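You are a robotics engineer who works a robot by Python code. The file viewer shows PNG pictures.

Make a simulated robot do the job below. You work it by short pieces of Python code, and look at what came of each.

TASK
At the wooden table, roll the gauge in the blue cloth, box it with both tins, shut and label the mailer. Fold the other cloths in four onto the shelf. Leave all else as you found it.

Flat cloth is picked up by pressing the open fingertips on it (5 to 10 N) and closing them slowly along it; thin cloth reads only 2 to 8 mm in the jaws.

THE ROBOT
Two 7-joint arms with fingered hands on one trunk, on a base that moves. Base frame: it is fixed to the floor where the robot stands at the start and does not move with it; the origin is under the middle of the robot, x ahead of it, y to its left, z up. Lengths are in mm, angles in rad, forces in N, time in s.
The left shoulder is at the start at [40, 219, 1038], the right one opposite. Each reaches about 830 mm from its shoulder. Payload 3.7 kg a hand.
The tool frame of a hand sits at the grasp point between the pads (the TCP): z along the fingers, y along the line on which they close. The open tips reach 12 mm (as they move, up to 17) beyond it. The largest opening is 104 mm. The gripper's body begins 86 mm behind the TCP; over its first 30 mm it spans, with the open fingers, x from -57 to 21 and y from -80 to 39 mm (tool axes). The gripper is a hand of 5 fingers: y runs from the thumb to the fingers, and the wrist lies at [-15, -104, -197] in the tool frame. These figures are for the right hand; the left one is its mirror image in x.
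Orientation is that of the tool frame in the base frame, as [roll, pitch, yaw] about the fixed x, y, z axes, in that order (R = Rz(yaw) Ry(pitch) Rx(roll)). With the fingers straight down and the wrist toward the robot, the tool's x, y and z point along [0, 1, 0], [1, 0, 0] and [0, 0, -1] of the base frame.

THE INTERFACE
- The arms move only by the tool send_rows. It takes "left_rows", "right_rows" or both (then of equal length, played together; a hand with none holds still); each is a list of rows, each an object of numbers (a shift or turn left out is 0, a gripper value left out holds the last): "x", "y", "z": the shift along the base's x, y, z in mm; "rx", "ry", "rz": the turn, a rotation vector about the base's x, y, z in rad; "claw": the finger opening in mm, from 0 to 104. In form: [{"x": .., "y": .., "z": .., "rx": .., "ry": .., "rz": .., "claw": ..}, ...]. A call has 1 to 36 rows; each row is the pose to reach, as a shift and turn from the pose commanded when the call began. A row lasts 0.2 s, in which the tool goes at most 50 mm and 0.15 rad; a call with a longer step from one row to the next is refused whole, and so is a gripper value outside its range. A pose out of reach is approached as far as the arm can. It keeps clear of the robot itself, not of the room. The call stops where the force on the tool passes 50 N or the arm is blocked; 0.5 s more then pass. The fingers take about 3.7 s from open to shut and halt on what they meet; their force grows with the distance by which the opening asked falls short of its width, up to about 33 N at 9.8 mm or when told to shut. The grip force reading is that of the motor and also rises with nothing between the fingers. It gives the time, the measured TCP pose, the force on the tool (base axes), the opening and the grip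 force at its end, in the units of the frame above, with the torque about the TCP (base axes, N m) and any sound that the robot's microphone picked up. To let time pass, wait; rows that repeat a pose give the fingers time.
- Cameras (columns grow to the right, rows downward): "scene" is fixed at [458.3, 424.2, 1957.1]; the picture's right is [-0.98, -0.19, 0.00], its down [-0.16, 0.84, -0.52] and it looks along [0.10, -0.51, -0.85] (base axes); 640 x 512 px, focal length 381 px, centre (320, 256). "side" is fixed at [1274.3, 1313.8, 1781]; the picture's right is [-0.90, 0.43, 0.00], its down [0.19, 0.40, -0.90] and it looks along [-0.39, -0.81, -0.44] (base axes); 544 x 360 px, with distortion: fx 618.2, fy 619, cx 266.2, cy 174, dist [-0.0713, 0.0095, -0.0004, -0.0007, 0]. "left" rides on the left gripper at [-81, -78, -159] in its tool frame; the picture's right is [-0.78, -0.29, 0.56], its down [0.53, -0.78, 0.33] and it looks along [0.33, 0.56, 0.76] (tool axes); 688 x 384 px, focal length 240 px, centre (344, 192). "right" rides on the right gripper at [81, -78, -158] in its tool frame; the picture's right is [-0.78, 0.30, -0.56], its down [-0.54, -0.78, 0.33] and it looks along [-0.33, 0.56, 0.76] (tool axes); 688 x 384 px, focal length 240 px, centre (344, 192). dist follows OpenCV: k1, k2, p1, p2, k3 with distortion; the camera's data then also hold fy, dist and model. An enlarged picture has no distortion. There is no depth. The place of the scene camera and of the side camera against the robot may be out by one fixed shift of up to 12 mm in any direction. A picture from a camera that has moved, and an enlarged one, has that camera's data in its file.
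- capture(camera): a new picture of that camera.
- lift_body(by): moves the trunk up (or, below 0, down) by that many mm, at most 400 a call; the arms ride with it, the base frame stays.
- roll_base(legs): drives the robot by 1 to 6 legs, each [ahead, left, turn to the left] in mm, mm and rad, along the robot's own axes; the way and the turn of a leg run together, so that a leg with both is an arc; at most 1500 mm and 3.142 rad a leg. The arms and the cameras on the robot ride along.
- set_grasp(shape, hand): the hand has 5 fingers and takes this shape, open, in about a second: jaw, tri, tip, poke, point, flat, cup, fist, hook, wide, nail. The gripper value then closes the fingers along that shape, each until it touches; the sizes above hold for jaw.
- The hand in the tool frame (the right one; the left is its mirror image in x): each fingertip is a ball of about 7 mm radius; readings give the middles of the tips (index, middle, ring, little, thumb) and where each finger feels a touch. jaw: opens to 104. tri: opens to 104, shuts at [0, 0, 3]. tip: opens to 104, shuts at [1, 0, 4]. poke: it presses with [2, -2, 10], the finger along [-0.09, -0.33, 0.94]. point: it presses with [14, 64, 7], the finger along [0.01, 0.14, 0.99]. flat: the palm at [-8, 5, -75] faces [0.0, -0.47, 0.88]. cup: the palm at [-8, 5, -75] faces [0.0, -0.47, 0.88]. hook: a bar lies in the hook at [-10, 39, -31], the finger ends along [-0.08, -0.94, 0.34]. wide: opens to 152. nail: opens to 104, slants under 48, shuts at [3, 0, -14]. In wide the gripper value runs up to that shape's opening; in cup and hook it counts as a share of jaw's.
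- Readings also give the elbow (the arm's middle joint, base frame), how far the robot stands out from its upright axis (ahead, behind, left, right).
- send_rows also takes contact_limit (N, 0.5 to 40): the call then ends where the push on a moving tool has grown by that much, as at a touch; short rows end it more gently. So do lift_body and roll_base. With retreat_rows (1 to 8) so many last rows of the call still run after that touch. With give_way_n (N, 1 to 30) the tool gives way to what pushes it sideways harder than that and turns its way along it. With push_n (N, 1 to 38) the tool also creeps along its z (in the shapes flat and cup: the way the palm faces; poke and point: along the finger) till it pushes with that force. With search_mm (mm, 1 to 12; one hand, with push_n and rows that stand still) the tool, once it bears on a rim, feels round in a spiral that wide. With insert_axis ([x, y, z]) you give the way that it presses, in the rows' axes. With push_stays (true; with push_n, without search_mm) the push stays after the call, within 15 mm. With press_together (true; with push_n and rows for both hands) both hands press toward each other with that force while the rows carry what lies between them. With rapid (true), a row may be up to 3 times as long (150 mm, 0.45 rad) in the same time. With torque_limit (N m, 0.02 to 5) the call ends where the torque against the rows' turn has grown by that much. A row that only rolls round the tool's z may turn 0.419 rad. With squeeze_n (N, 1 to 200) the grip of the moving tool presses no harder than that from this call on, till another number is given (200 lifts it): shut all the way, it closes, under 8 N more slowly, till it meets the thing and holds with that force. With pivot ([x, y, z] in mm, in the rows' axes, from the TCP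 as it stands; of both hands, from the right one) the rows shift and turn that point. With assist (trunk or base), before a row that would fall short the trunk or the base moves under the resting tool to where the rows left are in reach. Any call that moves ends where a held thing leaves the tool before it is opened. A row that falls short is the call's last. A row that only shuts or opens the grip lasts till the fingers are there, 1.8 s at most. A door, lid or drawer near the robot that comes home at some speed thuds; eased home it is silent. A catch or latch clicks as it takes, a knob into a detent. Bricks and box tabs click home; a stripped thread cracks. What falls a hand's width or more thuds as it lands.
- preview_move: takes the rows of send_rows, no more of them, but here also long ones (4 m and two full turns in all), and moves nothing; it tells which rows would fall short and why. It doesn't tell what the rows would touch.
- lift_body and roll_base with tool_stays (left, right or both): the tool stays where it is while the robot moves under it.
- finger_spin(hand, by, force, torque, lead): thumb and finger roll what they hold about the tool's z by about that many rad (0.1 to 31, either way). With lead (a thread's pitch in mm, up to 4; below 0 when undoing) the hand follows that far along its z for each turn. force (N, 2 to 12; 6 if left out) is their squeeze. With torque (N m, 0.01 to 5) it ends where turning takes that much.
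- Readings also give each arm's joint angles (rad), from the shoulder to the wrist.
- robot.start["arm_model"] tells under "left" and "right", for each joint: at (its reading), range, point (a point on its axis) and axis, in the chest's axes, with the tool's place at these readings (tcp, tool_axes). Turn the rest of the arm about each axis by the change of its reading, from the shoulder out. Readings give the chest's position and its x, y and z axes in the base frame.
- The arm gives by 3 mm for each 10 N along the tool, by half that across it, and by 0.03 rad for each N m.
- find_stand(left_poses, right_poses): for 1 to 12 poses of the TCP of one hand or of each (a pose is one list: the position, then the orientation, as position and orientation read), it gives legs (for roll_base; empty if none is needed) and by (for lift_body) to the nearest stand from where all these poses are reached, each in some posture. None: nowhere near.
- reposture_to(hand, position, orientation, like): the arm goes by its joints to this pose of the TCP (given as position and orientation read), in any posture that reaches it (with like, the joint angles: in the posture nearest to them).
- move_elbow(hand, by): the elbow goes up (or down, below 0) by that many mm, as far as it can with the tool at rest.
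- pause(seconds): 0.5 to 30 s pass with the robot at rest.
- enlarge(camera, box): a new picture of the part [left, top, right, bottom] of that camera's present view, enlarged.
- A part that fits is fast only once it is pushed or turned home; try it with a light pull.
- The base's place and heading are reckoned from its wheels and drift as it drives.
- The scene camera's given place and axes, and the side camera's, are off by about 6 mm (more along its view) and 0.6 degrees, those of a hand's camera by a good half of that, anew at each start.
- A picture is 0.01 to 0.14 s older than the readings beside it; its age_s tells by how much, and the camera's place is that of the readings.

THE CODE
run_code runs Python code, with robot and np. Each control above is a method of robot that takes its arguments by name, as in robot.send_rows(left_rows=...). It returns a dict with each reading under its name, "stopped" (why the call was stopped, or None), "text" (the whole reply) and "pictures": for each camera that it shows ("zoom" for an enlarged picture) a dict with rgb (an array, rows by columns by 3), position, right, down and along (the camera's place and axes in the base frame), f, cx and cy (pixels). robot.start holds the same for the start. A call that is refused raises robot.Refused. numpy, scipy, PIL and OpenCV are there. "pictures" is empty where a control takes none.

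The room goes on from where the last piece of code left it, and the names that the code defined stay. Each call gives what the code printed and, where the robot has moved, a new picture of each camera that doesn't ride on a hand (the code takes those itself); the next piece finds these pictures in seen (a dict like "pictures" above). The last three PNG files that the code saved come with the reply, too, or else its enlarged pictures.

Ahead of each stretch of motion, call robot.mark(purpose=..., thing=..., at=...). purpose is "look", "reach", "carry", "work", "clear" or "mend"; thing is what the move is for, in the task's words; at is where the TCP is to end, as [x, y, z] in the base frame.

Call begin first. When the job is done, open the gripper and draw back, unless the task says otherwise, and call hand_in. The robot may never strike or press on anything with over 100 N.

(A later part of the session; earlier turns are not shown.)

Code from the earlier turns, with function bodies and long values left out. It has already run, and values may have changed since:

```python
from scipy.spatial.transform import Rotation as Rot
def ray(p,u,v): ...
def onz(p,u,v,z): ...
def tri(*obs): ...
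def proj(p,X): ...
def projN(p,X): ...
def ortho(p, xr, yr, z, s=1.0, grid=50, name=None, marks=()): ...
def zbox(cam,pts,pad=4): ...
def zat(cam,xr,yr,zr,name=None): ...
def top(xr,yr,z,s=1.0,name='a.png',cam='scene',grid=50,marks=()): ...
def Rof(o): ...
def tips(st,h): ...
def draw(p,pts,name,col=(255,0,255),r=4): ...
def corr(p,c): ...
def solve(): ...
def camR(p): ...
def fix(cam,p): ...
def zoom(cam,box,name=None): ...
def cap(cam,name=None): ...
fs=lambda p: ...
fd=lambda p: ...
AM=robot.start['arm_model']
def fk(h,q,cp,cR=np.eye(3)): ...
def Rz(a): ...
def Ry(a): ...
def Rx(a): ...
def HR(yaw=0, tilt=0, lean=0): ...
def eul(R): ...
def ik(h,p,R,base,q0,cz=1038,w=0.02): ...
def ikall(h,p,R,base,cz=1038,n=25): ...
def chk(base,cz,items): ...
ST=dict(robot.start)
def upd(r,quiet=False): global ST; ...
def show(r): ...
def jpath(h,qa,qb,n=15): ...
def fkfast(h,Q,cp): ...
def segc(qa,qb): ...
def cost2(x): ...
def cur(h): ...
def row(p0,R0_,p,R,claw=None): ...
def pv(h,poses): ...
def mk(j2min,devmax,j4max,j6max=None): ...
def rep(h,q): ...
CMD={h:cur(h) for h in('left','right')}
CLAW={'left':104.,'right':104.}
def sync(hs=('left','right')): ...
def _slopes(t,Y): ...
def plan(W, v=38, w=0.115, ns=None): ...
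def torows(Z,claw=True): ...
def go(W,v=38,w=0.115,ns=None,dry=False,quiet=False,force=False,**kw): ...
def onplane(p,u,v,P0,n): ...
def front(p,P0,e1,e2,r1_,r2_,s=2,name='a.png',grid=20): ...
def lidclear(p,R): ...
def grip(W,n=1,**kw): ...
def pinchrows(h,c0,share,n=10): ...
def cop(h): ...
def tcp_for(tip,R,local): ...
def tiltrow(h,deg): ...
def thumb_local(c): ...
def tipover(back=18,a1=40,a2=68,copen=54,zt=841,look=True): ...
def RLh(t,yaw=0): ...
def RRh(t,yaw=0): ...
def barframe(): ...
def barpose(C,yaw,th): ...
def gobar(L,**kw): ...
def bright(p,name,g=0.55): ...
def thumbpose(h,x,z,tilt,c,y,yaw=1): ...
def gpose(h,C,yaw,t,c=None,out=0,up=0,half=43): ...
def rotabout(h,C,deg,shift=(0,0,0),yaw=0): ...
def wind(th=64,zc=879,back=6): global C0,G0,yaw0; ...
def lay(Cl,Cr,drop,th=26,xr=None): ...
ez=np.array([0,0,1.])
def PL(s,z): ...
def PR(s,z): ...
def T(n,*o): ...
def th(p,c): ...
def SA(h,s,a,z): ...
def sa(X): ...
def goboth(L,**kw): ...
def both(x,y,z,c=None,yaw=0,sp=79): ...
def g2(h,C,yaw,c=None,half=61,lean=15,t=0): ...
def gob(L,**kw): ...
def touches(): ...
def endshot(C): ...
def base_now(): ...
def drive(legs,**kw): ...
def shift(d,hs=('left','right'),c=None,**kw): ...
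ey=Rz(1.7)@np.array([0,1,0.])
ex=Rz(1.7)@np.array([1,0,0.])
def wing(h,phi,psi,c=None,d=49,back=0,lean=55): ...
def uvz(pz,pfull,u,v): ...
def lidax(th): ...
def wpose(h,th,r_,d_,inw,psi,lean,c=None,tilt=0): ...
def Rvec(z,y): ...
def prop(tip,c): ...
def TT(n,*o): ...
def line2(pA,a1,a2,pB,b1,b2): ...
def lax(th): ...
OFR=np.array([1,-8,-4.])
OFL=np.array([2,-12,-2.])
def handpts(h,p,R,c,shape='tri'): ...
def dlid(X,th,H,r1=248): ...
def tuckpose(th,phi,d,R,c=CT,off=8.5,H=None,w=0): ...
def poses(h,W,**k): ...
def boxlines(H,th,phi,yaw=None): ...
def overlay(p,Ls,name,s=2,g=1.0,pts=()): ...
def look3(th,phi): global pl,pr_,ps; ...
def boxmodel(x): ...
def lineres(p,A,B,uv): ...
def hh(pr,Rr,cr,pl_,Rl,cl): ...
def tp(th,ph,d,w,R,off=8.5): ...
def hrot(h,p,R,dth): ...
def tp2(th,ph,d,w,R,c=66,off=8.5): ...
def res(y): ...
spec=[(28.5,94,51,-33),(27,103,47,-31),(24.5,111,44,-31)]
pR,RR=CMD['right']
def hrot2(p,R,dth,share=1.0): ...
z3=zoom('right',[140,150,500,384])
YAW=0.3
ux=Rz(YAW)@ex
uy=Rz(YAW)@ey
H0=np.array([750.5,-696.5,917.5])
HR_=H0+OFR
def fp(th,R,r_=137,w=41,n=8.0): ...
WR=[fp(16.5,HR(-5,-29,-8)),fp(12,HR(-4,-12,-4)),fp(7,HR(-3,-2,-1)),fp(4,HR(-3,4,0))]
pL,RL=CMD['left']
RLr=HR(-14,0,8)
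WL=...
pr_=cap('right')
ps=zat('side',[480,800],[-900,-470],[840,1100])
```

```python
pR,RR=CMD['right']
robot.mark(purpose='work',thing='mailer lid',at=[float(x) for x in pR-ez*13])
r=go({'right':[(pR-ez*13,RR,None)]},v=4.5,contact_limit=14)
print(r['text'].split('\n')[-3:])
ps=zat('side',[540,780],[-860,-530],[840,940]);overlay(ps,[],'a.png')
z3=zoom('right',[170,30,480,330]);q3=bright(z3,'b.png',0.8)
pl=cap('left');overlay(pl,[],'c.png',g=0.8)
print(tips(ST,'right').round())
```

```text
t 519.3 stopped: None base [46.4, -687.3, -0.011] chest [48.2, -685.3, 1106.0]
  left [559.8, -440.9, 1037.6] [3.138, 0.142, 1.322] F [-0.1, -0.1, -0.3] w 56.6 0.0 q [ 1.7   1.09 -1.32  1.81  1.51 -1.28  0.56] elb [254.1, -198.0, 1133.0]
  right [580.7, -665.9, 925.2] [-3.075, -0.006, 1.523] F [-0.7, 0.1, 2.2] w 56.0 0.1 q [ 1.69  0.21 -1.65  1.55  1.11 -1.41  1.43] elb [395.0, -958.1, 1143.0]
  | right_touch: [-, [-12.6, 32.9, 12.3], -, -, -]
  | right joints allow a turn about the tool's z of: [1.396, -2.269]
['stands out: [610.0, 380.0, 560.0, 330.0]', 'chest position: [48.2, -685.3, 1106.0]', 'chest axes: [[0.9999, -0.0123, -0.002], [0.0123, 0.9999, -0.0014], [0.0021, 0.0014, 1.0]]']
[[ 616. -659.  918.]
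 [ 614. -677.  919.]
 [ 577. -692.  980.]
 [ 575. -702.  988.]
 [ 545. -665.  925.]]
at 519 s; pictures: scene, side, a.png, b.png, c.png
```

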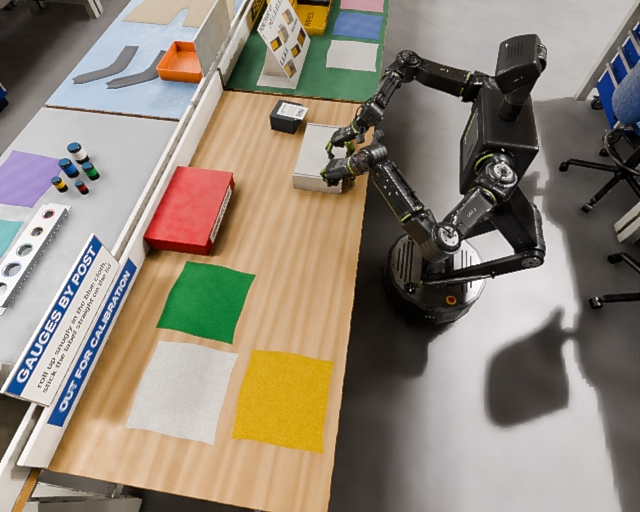

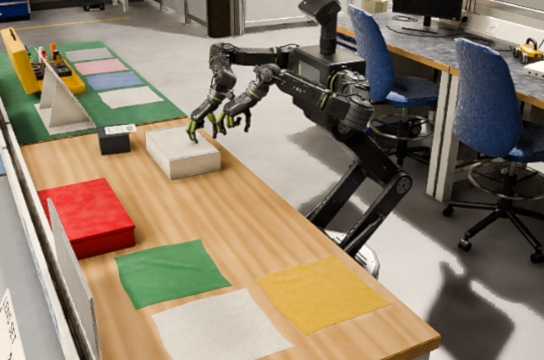

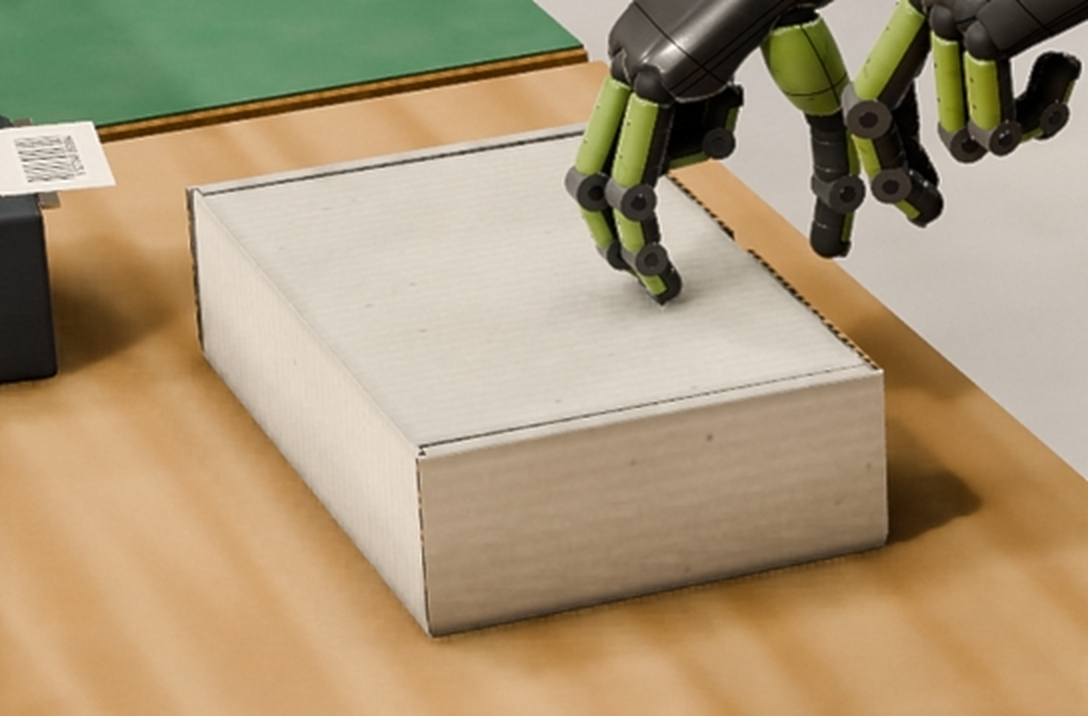

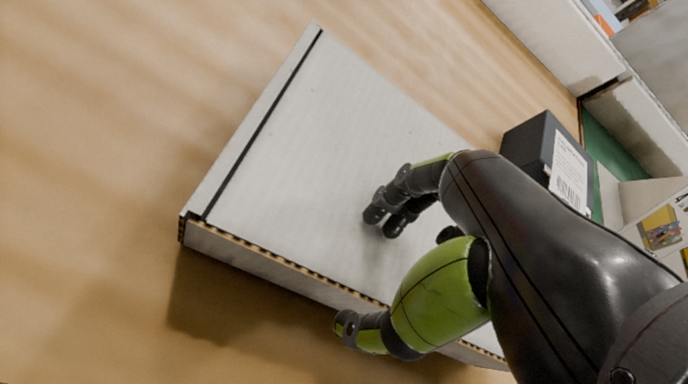

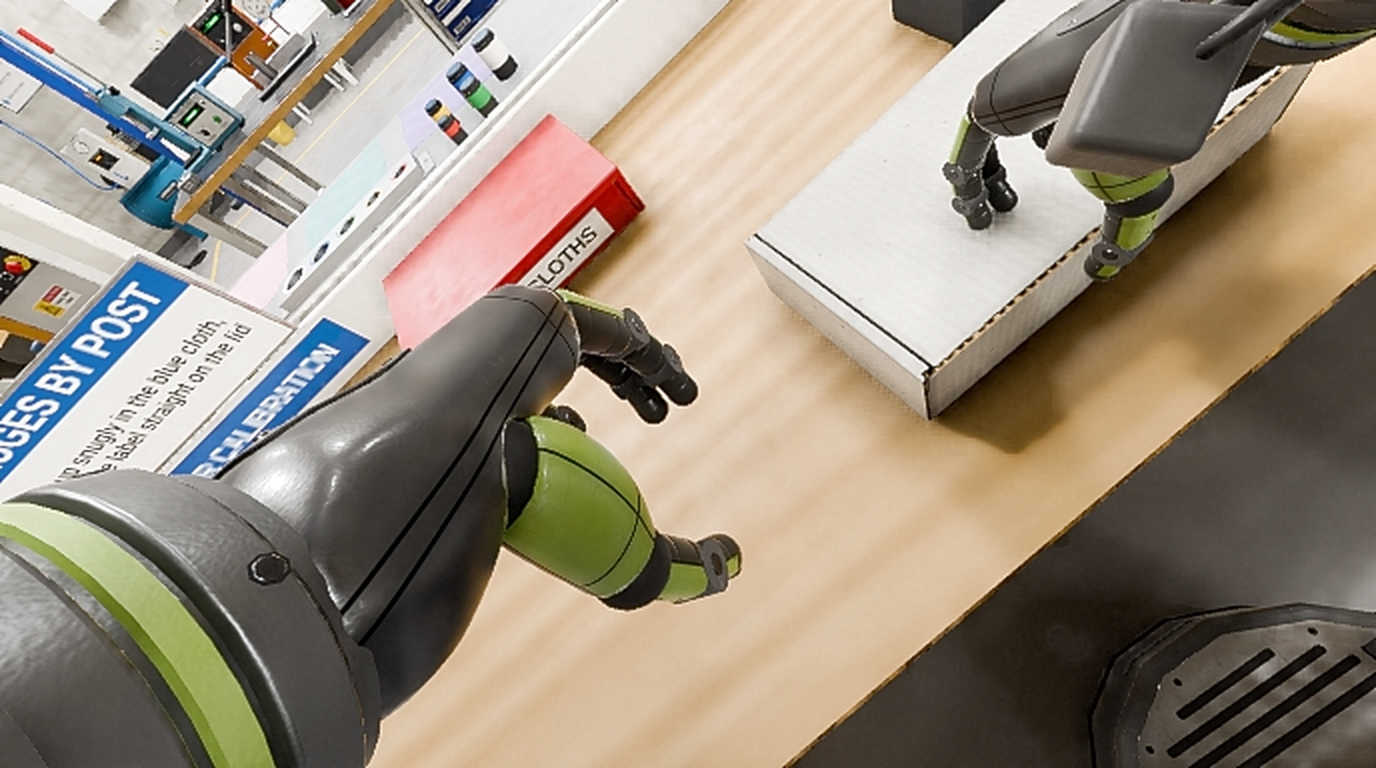

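```python
lc=zat('scene',[760,930],[-975,-840],[860,925],'a.png')
ls=zat('side',[760,930],[-975,-840],[860,925]);overlay(ls,[],'b.png')
lr=zoom('right',[420,100,540,230]);overlay(lr,[],'c.png')
```

```text
at 519 s; pictures: a.png, b.png, c.png
```

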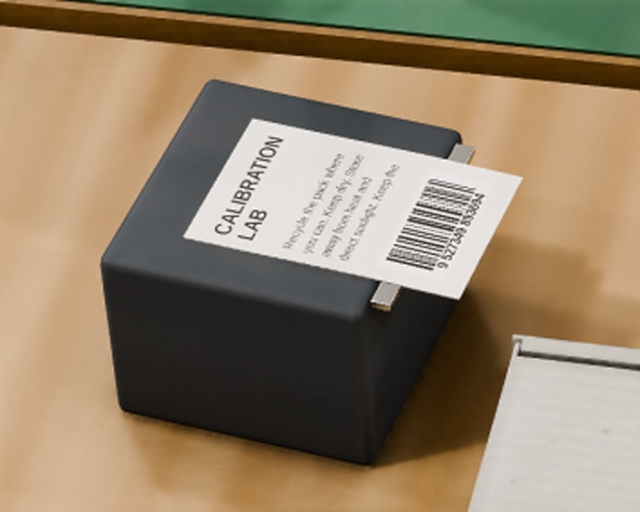

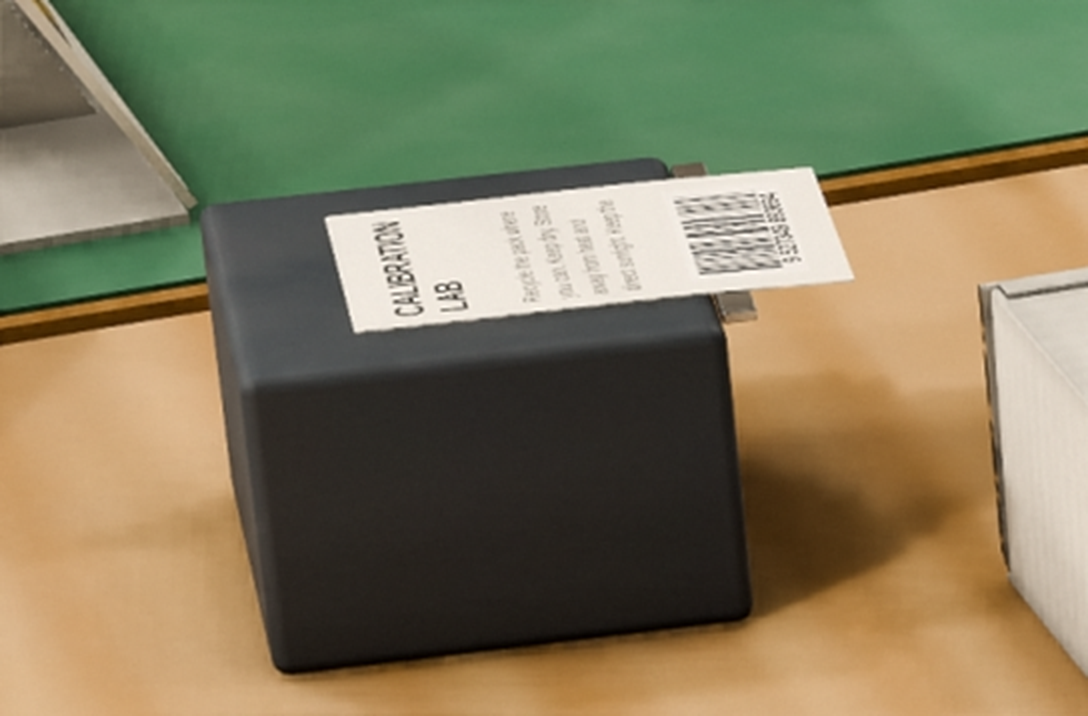

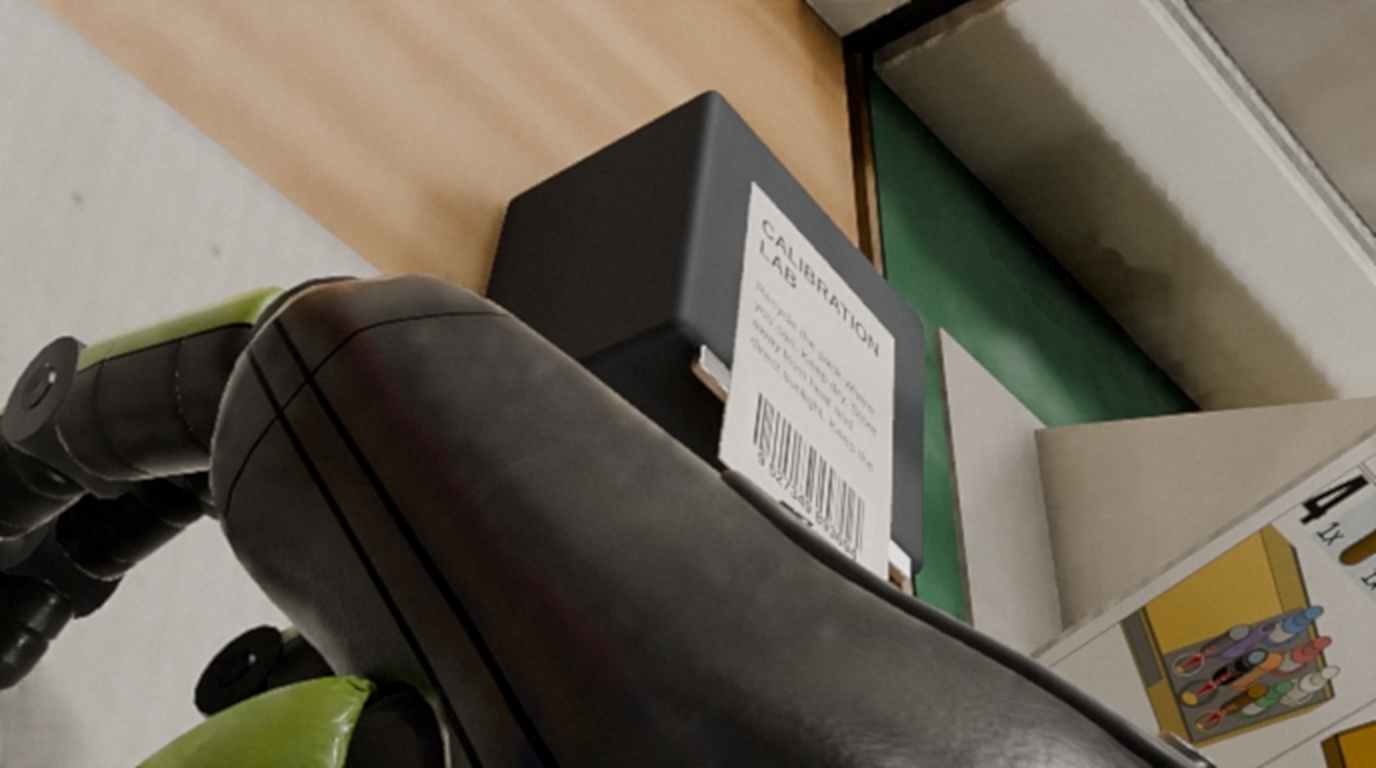

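```python
LFL=TT('farL',(lc,184,238),(ls,354/2,332/2))
LFR=TT('farR',(lc,253,119),(ls,325/2,217/2))
LNL=TT('nearL',(lc,460,299),(ls,854/2,280/2))
LNR=TT('nearR',(lc,523,178),(ls,812/2,167/2))
barL=TT('barL',(lc,387,307),(ls,756/2,313/2))
barR=TT('barR',(lc,475,147),(ls,703/2,163/2))
dFL=TT('disp nearL top',(lc,364,314),(ls,722/2,330/2))
dFLb=TT('disp nearL bottom',(lc,372,465),(ls,750/2,616/2))
bx=TT('box BR',(lc,514,336),(ls,980/2,286/2))
print(np.linalg.norm(LFL-LNL),np.linalg.norm(LFL-LFR),np.degrees(np.arctan2(*(LFL+LFR-LNL-LNR)[[1,0]])))
for X,uv in[(LFL,(752,182)),(LFR,(893,338))]:
    print(proj(lr,X+OFR)*2,uv)
print(AM['right']['range'])
```

```text
farL [ 894. -877.  917.] [0.3, 0.3]
farR [ 885. -952.  917.] [0.1, 0.1]
nearL [ 781. -864.  916.] [0.1, 0.1]
nearR [ 772. -938.  917.] [0.0, 0.0]
barL [ 807. -853.  916.] [0.3, 0.3]
barR [ 795. -954.  916.] [0.1, 0.1]
disp nearL top [ 816. -850.  914.] [0.0, 0.0]
disp nearL bottom [ 816. -848.  843.] [0.1, 0.1]
box BR [ 756. -845.  917.] [0.1, 0.1]
114.08133683051975 75.91621245357307 -7.033109839992213
[766.88 178.09] (752, 182)
[907.15 337.06] (893, 338)
[[-1.15192, 2.96706], [-0.40143, 2.56563], [-2.56563, 2.56563], [0.03491, 2.51327], [-2.86234, 2.86234], [-2.00713, 2.00713], [-3.00197, 3.00197]]
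at 519 s; pictures: none, as the robot has not moved
```

```python
RLab=HR(-7,-54,0);dl=Rz(-7)@ex
NM=(LNL+LNR)/2
pG=NM+dl*11+np.array([1,-8,-5+2]);print(pG)
pre=pG-RLab[:,2]*38
pR,RR=CMD['right'];CLAW['right']=56
WR=[(pR+np.array([4,-6,32.]),HR(-3,0,0),54),(np.array([640,-760,995.]),HR(-5,-24,0),46),(np.array([715,-875,975.]),HR(-7,-46,0),38),(pre,RLab,34)]
def dbox(X,H):
    v=X-H;u=-v@ux;w=v@uy
    return np.sqrt(max(0,-u,u-187)**2+max(0,abs(w)-149)**2+max(0,v[2])**2)
for p,R,c in poses('right',WR+[(pG,RLab,34)]):
    ds=[dbox(X,HR_)-r for X,r in handpts('right',p,R,c)];print(p.round(),'clr %.0f'%min(ds),int(np.argmin(ds)))
go({'right':WR+[(pG,RLab,34)]},dry=True)
robot.mark(purpose='reach',thing='label',at=[float(x) for x in pG])
r=go({'right':WR})
pr_=cap('right');LL=[(a+OFR,b+OFR) for a,b in[(LNL,LNR),(LNR,LFR),(LFR,LFL),(LFL,LNL)]]
overlay(pr_,LL+boxlines(HR_,0,90)[7:10],'a.png',pts=tips(ST,'right')[[0,1,4]])
ls=zat('side',[560,930],[-975,-800],[860,980]);overlay(ls,[],'b.png',pts=tips(ST,'right')[[0,1,4]]-OFR)
lc=zat('scene',[560,930],[-975,-800],[860,980]);overlay(lc,[],'c.png',pts=tips(ST,'right')[[0,1,4]]-OFR)
```

```text
[ 788.48 -909.8   913.21]
[ 584. -672.  956.] clr 31 1
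[ 593. -687.  971.] clr 44 10
[ 607. -709.  983.] clr 53 10
[ 623. -734.  992.] clr 59 10
[ 640. -760.  995.] clr 59 10
[ 657. -788.  993.] clr 55 10
[ 676. -820.  989.] clr 49 10
[ 695. -850.  983.] clr 42 10
[ 715. -875.  975.] clr 37 10
[ 735. -894.  959.] clr 37 10
[ 758. -906.  936.] clr 28 16
[ 788. -910.  913.] clr 5 16
rows 12 every row is in reach
t 522.5 stopped: None base [46.4, -687.3, -0.011] chest [48.4, -686.1, 1104.9]
  left [559.9, -441.3, 1037.6] [3.138, 0.142, 1.322] F [0.0, -0.1, -0.4] w 56.6 0.3 q [ 1.68  1.09 -1.3   1.81  1.5  -1.29  0.56] elb [255.0, -198.1, 1129.9]
  right [759.2, -905.4, 935.2] [2.203, 0.0, 1.452] F [-0.4, 0.3, -0.8] w 35.3 0.1 q [ 1.48  0.65 -1.89  1.51 -0.31 -1.03  2.02] elb [343.0, -1088.1, 1076.8]
  | right joints allow a turn about the tool's z of: [3.142, -5.76]
at 523 s; pictures: scene, side, a.png, b.png, c.png
```

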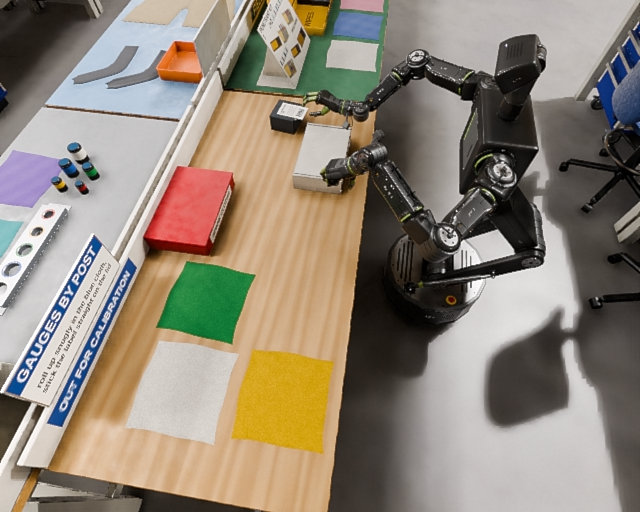

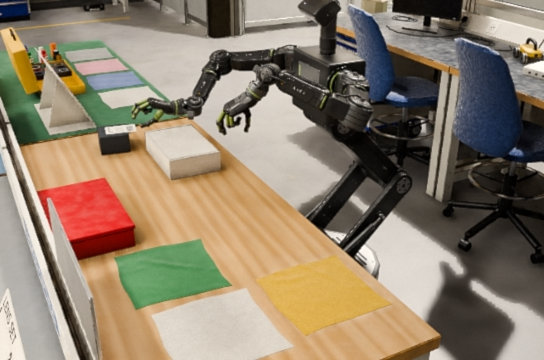

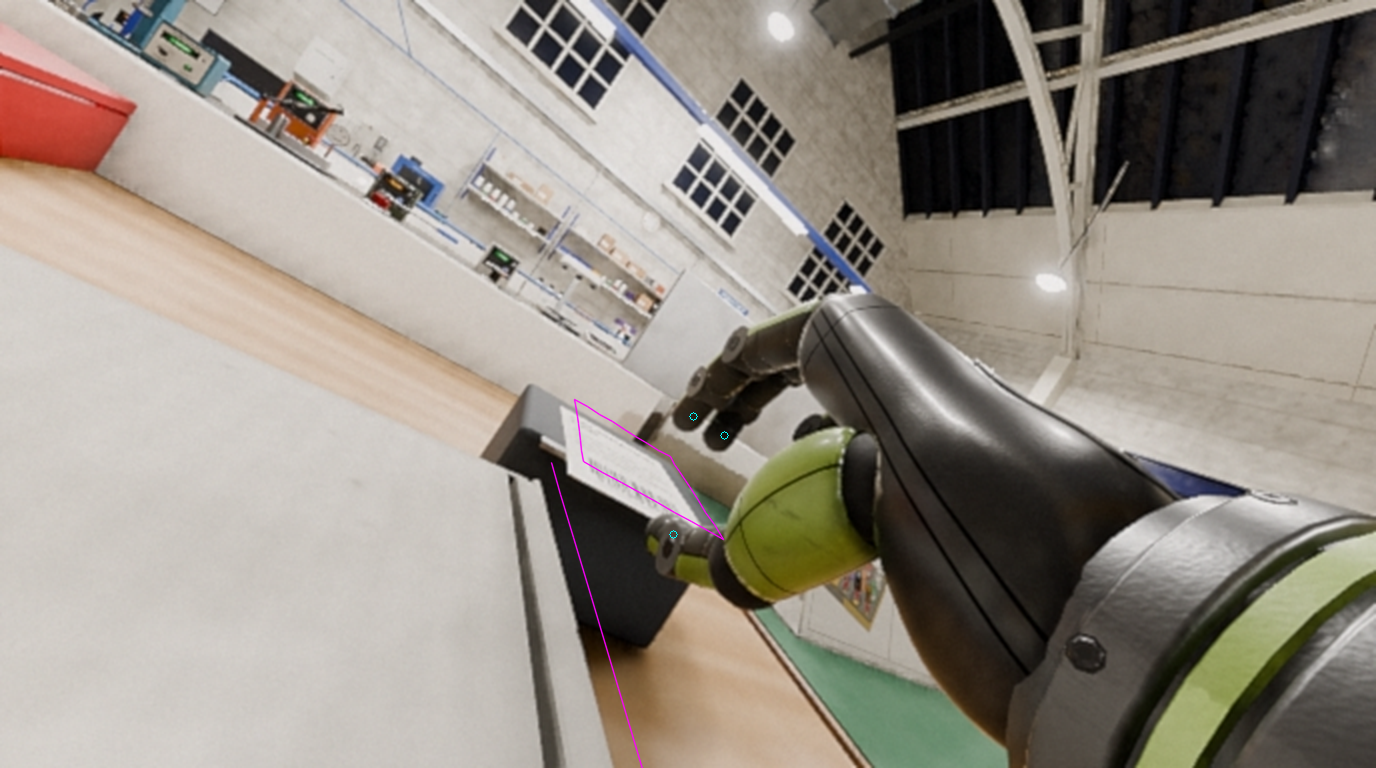

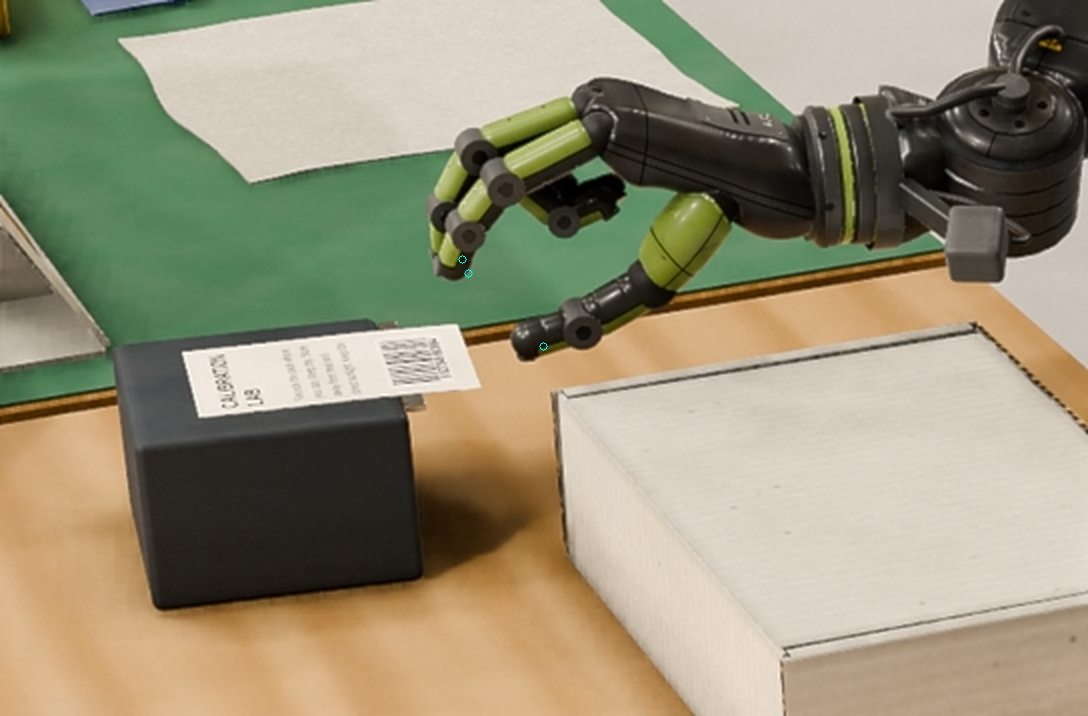

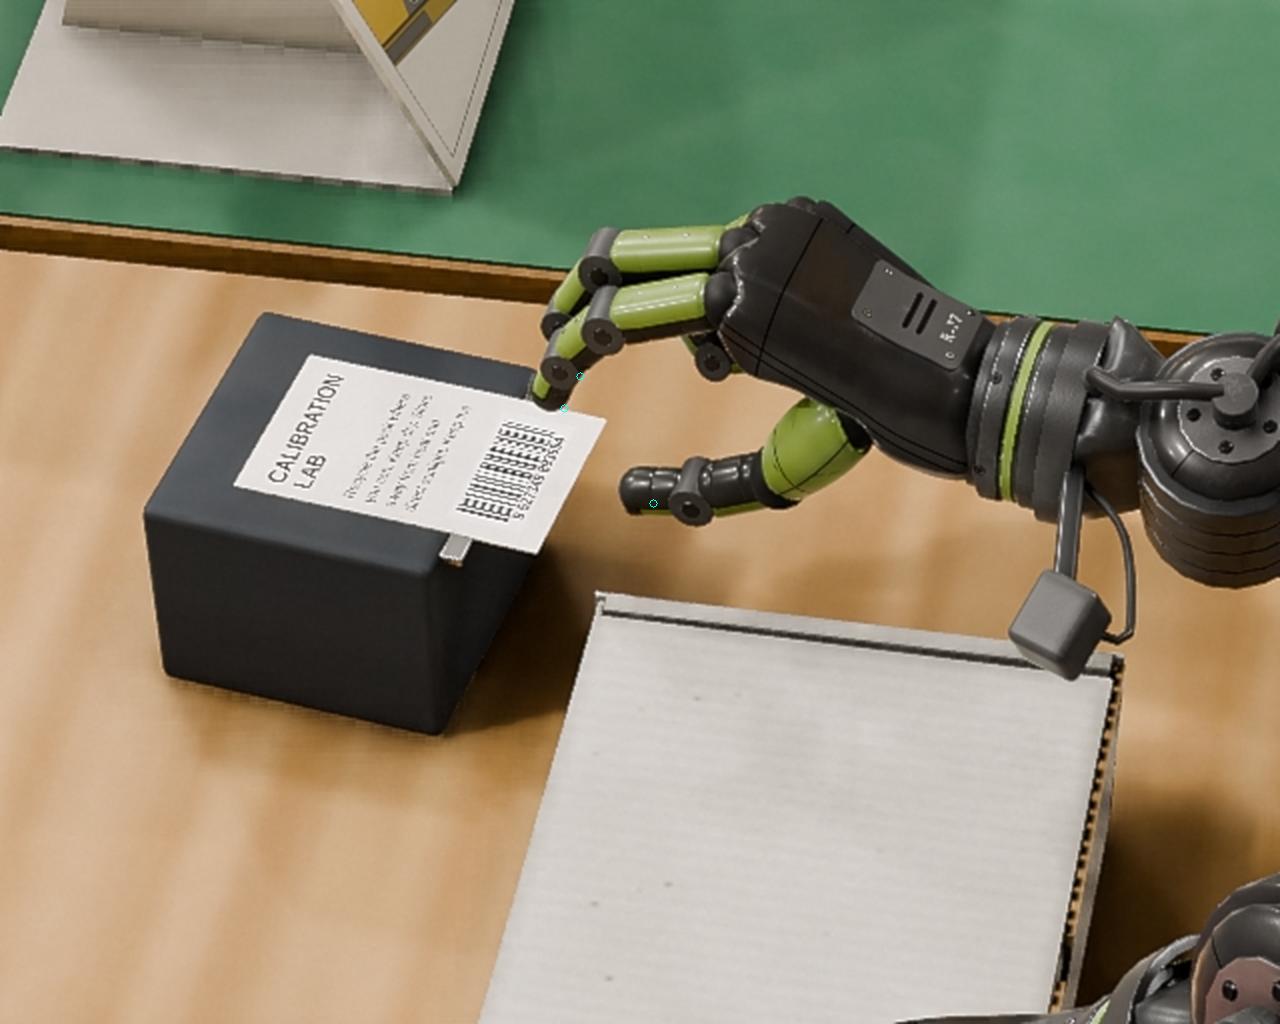

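```python
tt=tips(ST,'right')
a=TT('thumb',(ls,527/2,341/2),(lc,638/2,488/2));print(tt[4]-a)
b=TT('index',(ls,453/2,264/2),(lc,548/2,393/2));print(tt[0]-b)
lr=zoom('right',[260,180,400,290]);overlay(lr,LL,'a.png',pts=tt[[0,1,4]])
```

```text
thumb [ 752. -899.  920.] [0.4, 0.4]
[-5.15 -4.47 -6.36]
index [ 782. -891.  961.] [0.1, 0.1]
[-4.8  -7.8  -8.96]
at 523 s; pictures: a.png
```

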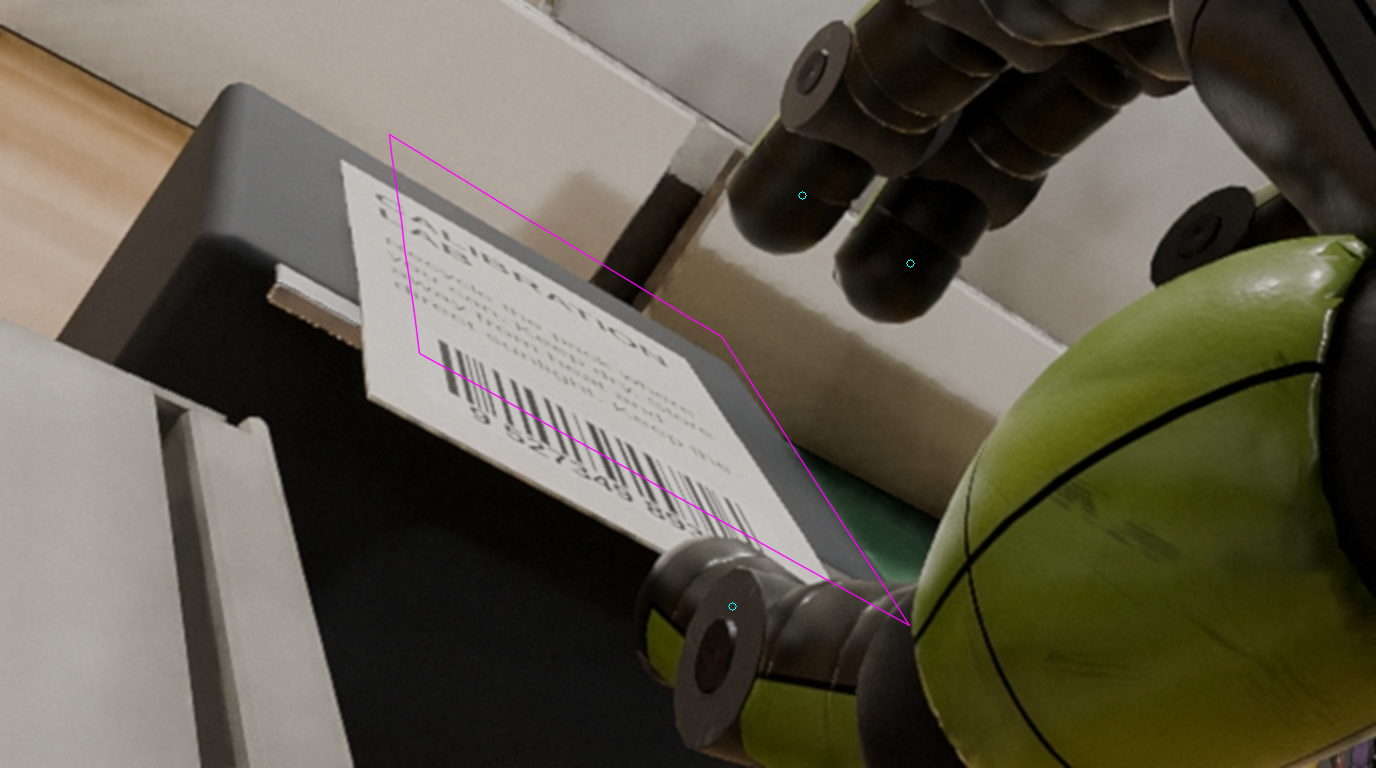

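```python
OFR2=np.array([-4.5,-6,-7.5])
pG=NM+dl*11+OFR2+ez*2.5;print(pG)
mid=pG-RLab[:,2]*18-ez*2.5
robot.mark(purpose='reach',thing='label',at=[float(x) for x in pG])
r=go({'right':[(mid,RLab,32),(pG,RLab,26)]},v=10)
r=grip({'right':0},2,squeeze_n=10)
LL=[(a+OFR2,b+OFR2) for a,b in[(LNL,LNR),(LNR,LFR),(LFR,LFL),(LFL,LNL)]]
lr=zoom('right',[240,170,420,310]);overlay(lr,[],'a.png')
ls=zat('side',[700,930],[-975,-830],[860,980]);overlay(ls,[],'b.png')
lc=zat('scene',[700,930],[-975,-830],[860,980],'c.png')
```

```text
[ 782.98 -907.8   911.21]
t 523.8 stopped: None base [46.4, -687.3, -0.011] chest [48.5, -685.9, 1105.1]
  left [559.8, -441.3, 1037.6] [3.138, 0.142, 1.322] F [-0.1, 0.0, -0.3] w 56.6 0.1 q [ 1.68  1.09 -1.3   1.81  1.5  -1.29  0.56] elb [255.0, -198.1, 1129.9]
  right [784.5, -906.8, 911.4] [2.203, 0.0, 1.454] F [-0.2, 0.2, -0.6] w 23.5 0.1 q [ 1.44  0.58 -1.9   1.33 -0.35 -0.96  2.1 ] elb [354.2, -1066.9, 1063.9]
  | right joints allow a turn about the tool's z of: [2.443, -1.047]
t 525.7 stopped: None base [46.4, -687.3, -0.011] chest [48.0, -685.7, 1105.1]
  left [559.7, -441.0, 1037.5] [3.138, 0.142, 1.322] F [-0.1, -0.1, -0.3] w 56.6 0.0 q [ 1.68  1.09 -1.3   1.81  1.5  -1.29  0.56] elb [255.0, -198.1, 1129.9]
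  right [784.9, -907.3, 915.0] [2.19, -0.001, 1.45] F [1.2, 0.8, 3.9] w 1.7 9.8 q [ 1.44  0.58 -1.9   1.33 -0.36 -0.96  2.11] elb [354.2, -1066.9, 1063.9]
  | left_mean force: [-0.15, -0.16, -0.29]
  | right_mean force: [-0.31, 0.54, 1.35]
  | right_touch: [[9.3, 1.9, 6.5], [-6.9, 4.6, 9.2], -, -, [1.1, -2.9, -4.2]]
  | right joints allow a turn about the tool's z of: [2.443, -1.047]
at 526 s; pictures: scene, side, a.png, b.png, c.png
```

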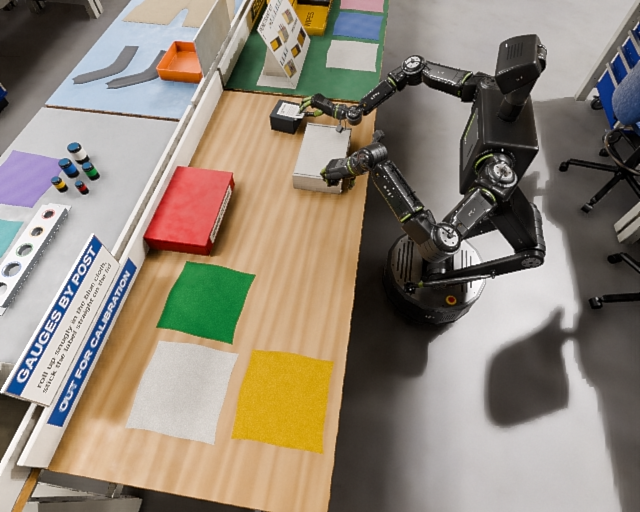

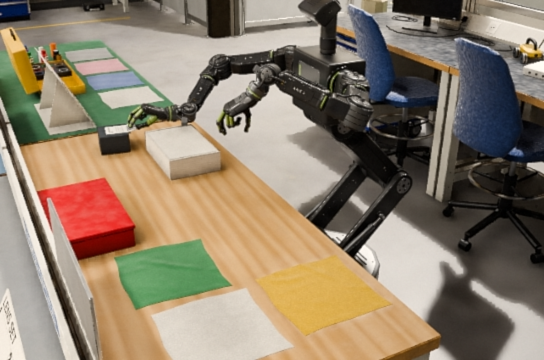

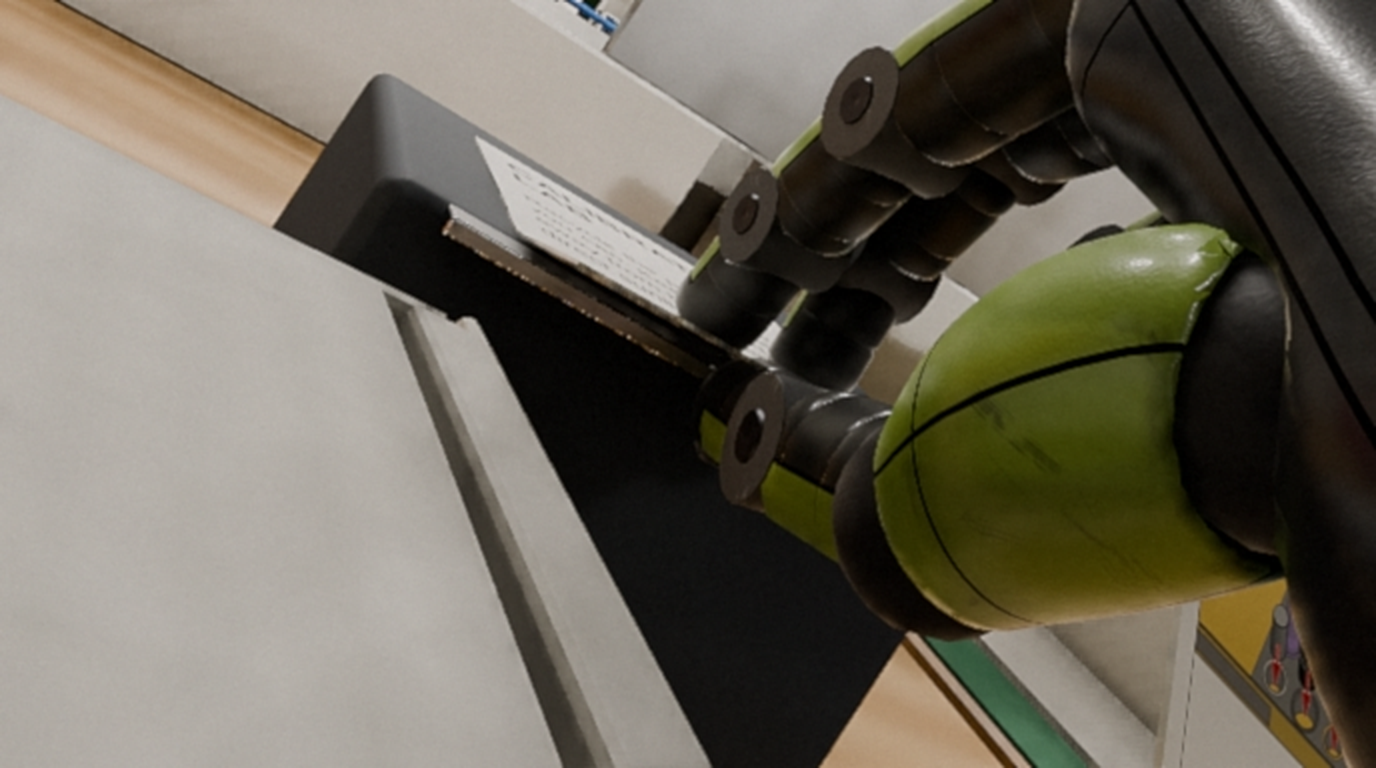

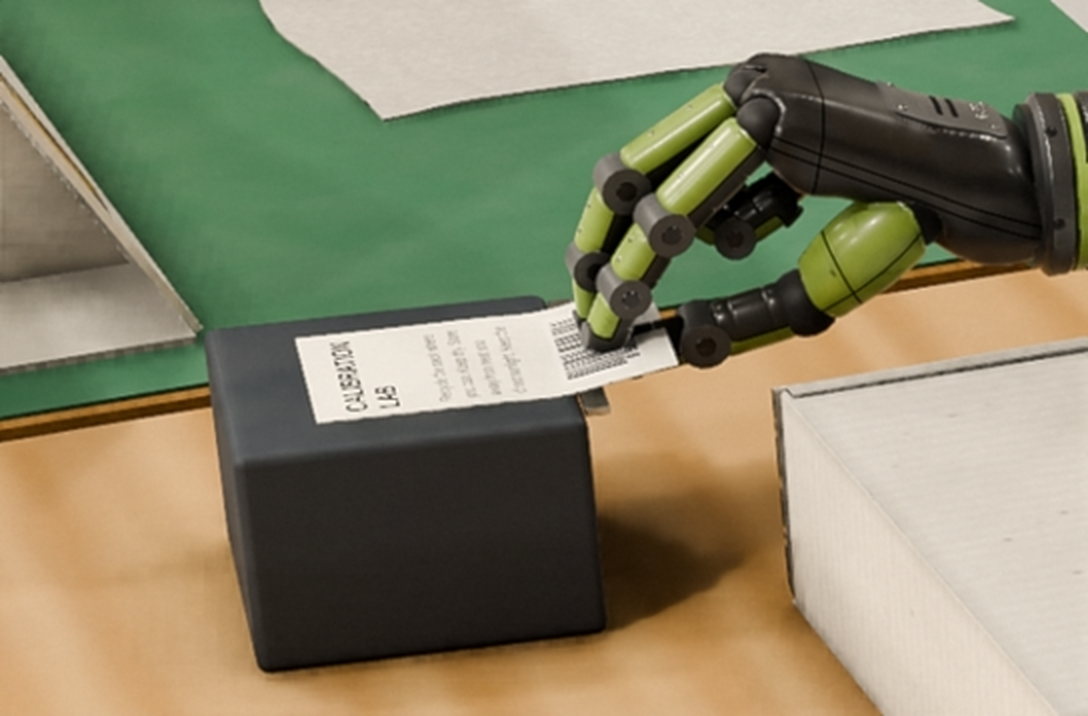

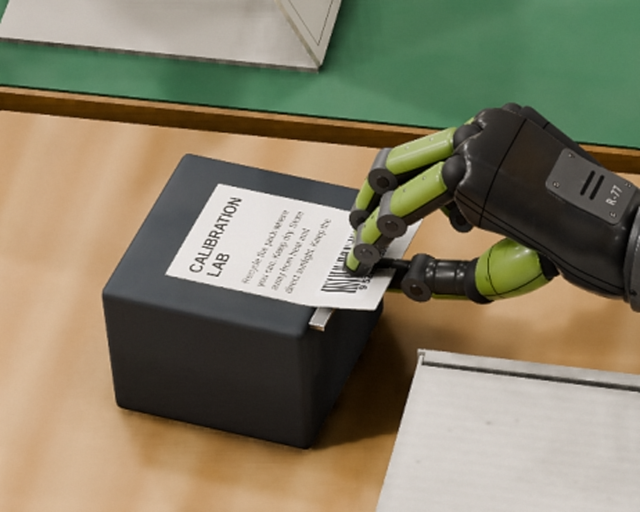

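```python
pR,RR=CMD['right']
WR=[(pR+ez*18+dl*1,RR,None),(pR+ez*45+dl*6,RR,None),(pR+ez*75+dl*10,RR,None)]
robot.mark(purpose='work',thing='label',at=[float(x) for x in WR[-1][0]])
r=go({'right':WR},v=7,contact_limit=12)
lr=zoom('right',[200,150,440,330]);overlay(lr,[],'a.png')
ls=zat('side',[700,930],[-975,-830],[860,1030]);overlay(ls,[],'b.png')
lc=zat('scene',[700,930],[-975,-830],[860,1030],'c.png')
```

```text
t 529.6 stopped: None base [46.4, -687.3, -0.011] chest [48.6, -686.1, 1106.6]
  left [559.8, -441.3, 1037.6] [3.138, 0.142, 1.322] F [-0.2, -0.1, -0.2] w 56.6 0.0 q [ 1.68  1.09 -1.3   1.81  1.5  -1.29  0.56] elb [253.8, -198.1, 1131.2]
  right [794.2, -908.2, 986.7] [2.198, 0.002, 1.451] F [-0.4, 0.6, -0.9] w 1.4 10.4 q [ 1.57  0.61 -1.86  1.38 -0.2  -0.92  1.95] elb [352.0, -1074.9, 1101.1]
  | right_touch: [[8.6, -0.4, 4.0], [-8.5, 0.2, 3.4], -, -, [0.3, -0.5, 2.3]]
  | right joints allow a turn about the tool's z of: [2.443, -2.618]
at 530 s; pictures: scene, side, a.png, b.png, c.png
```

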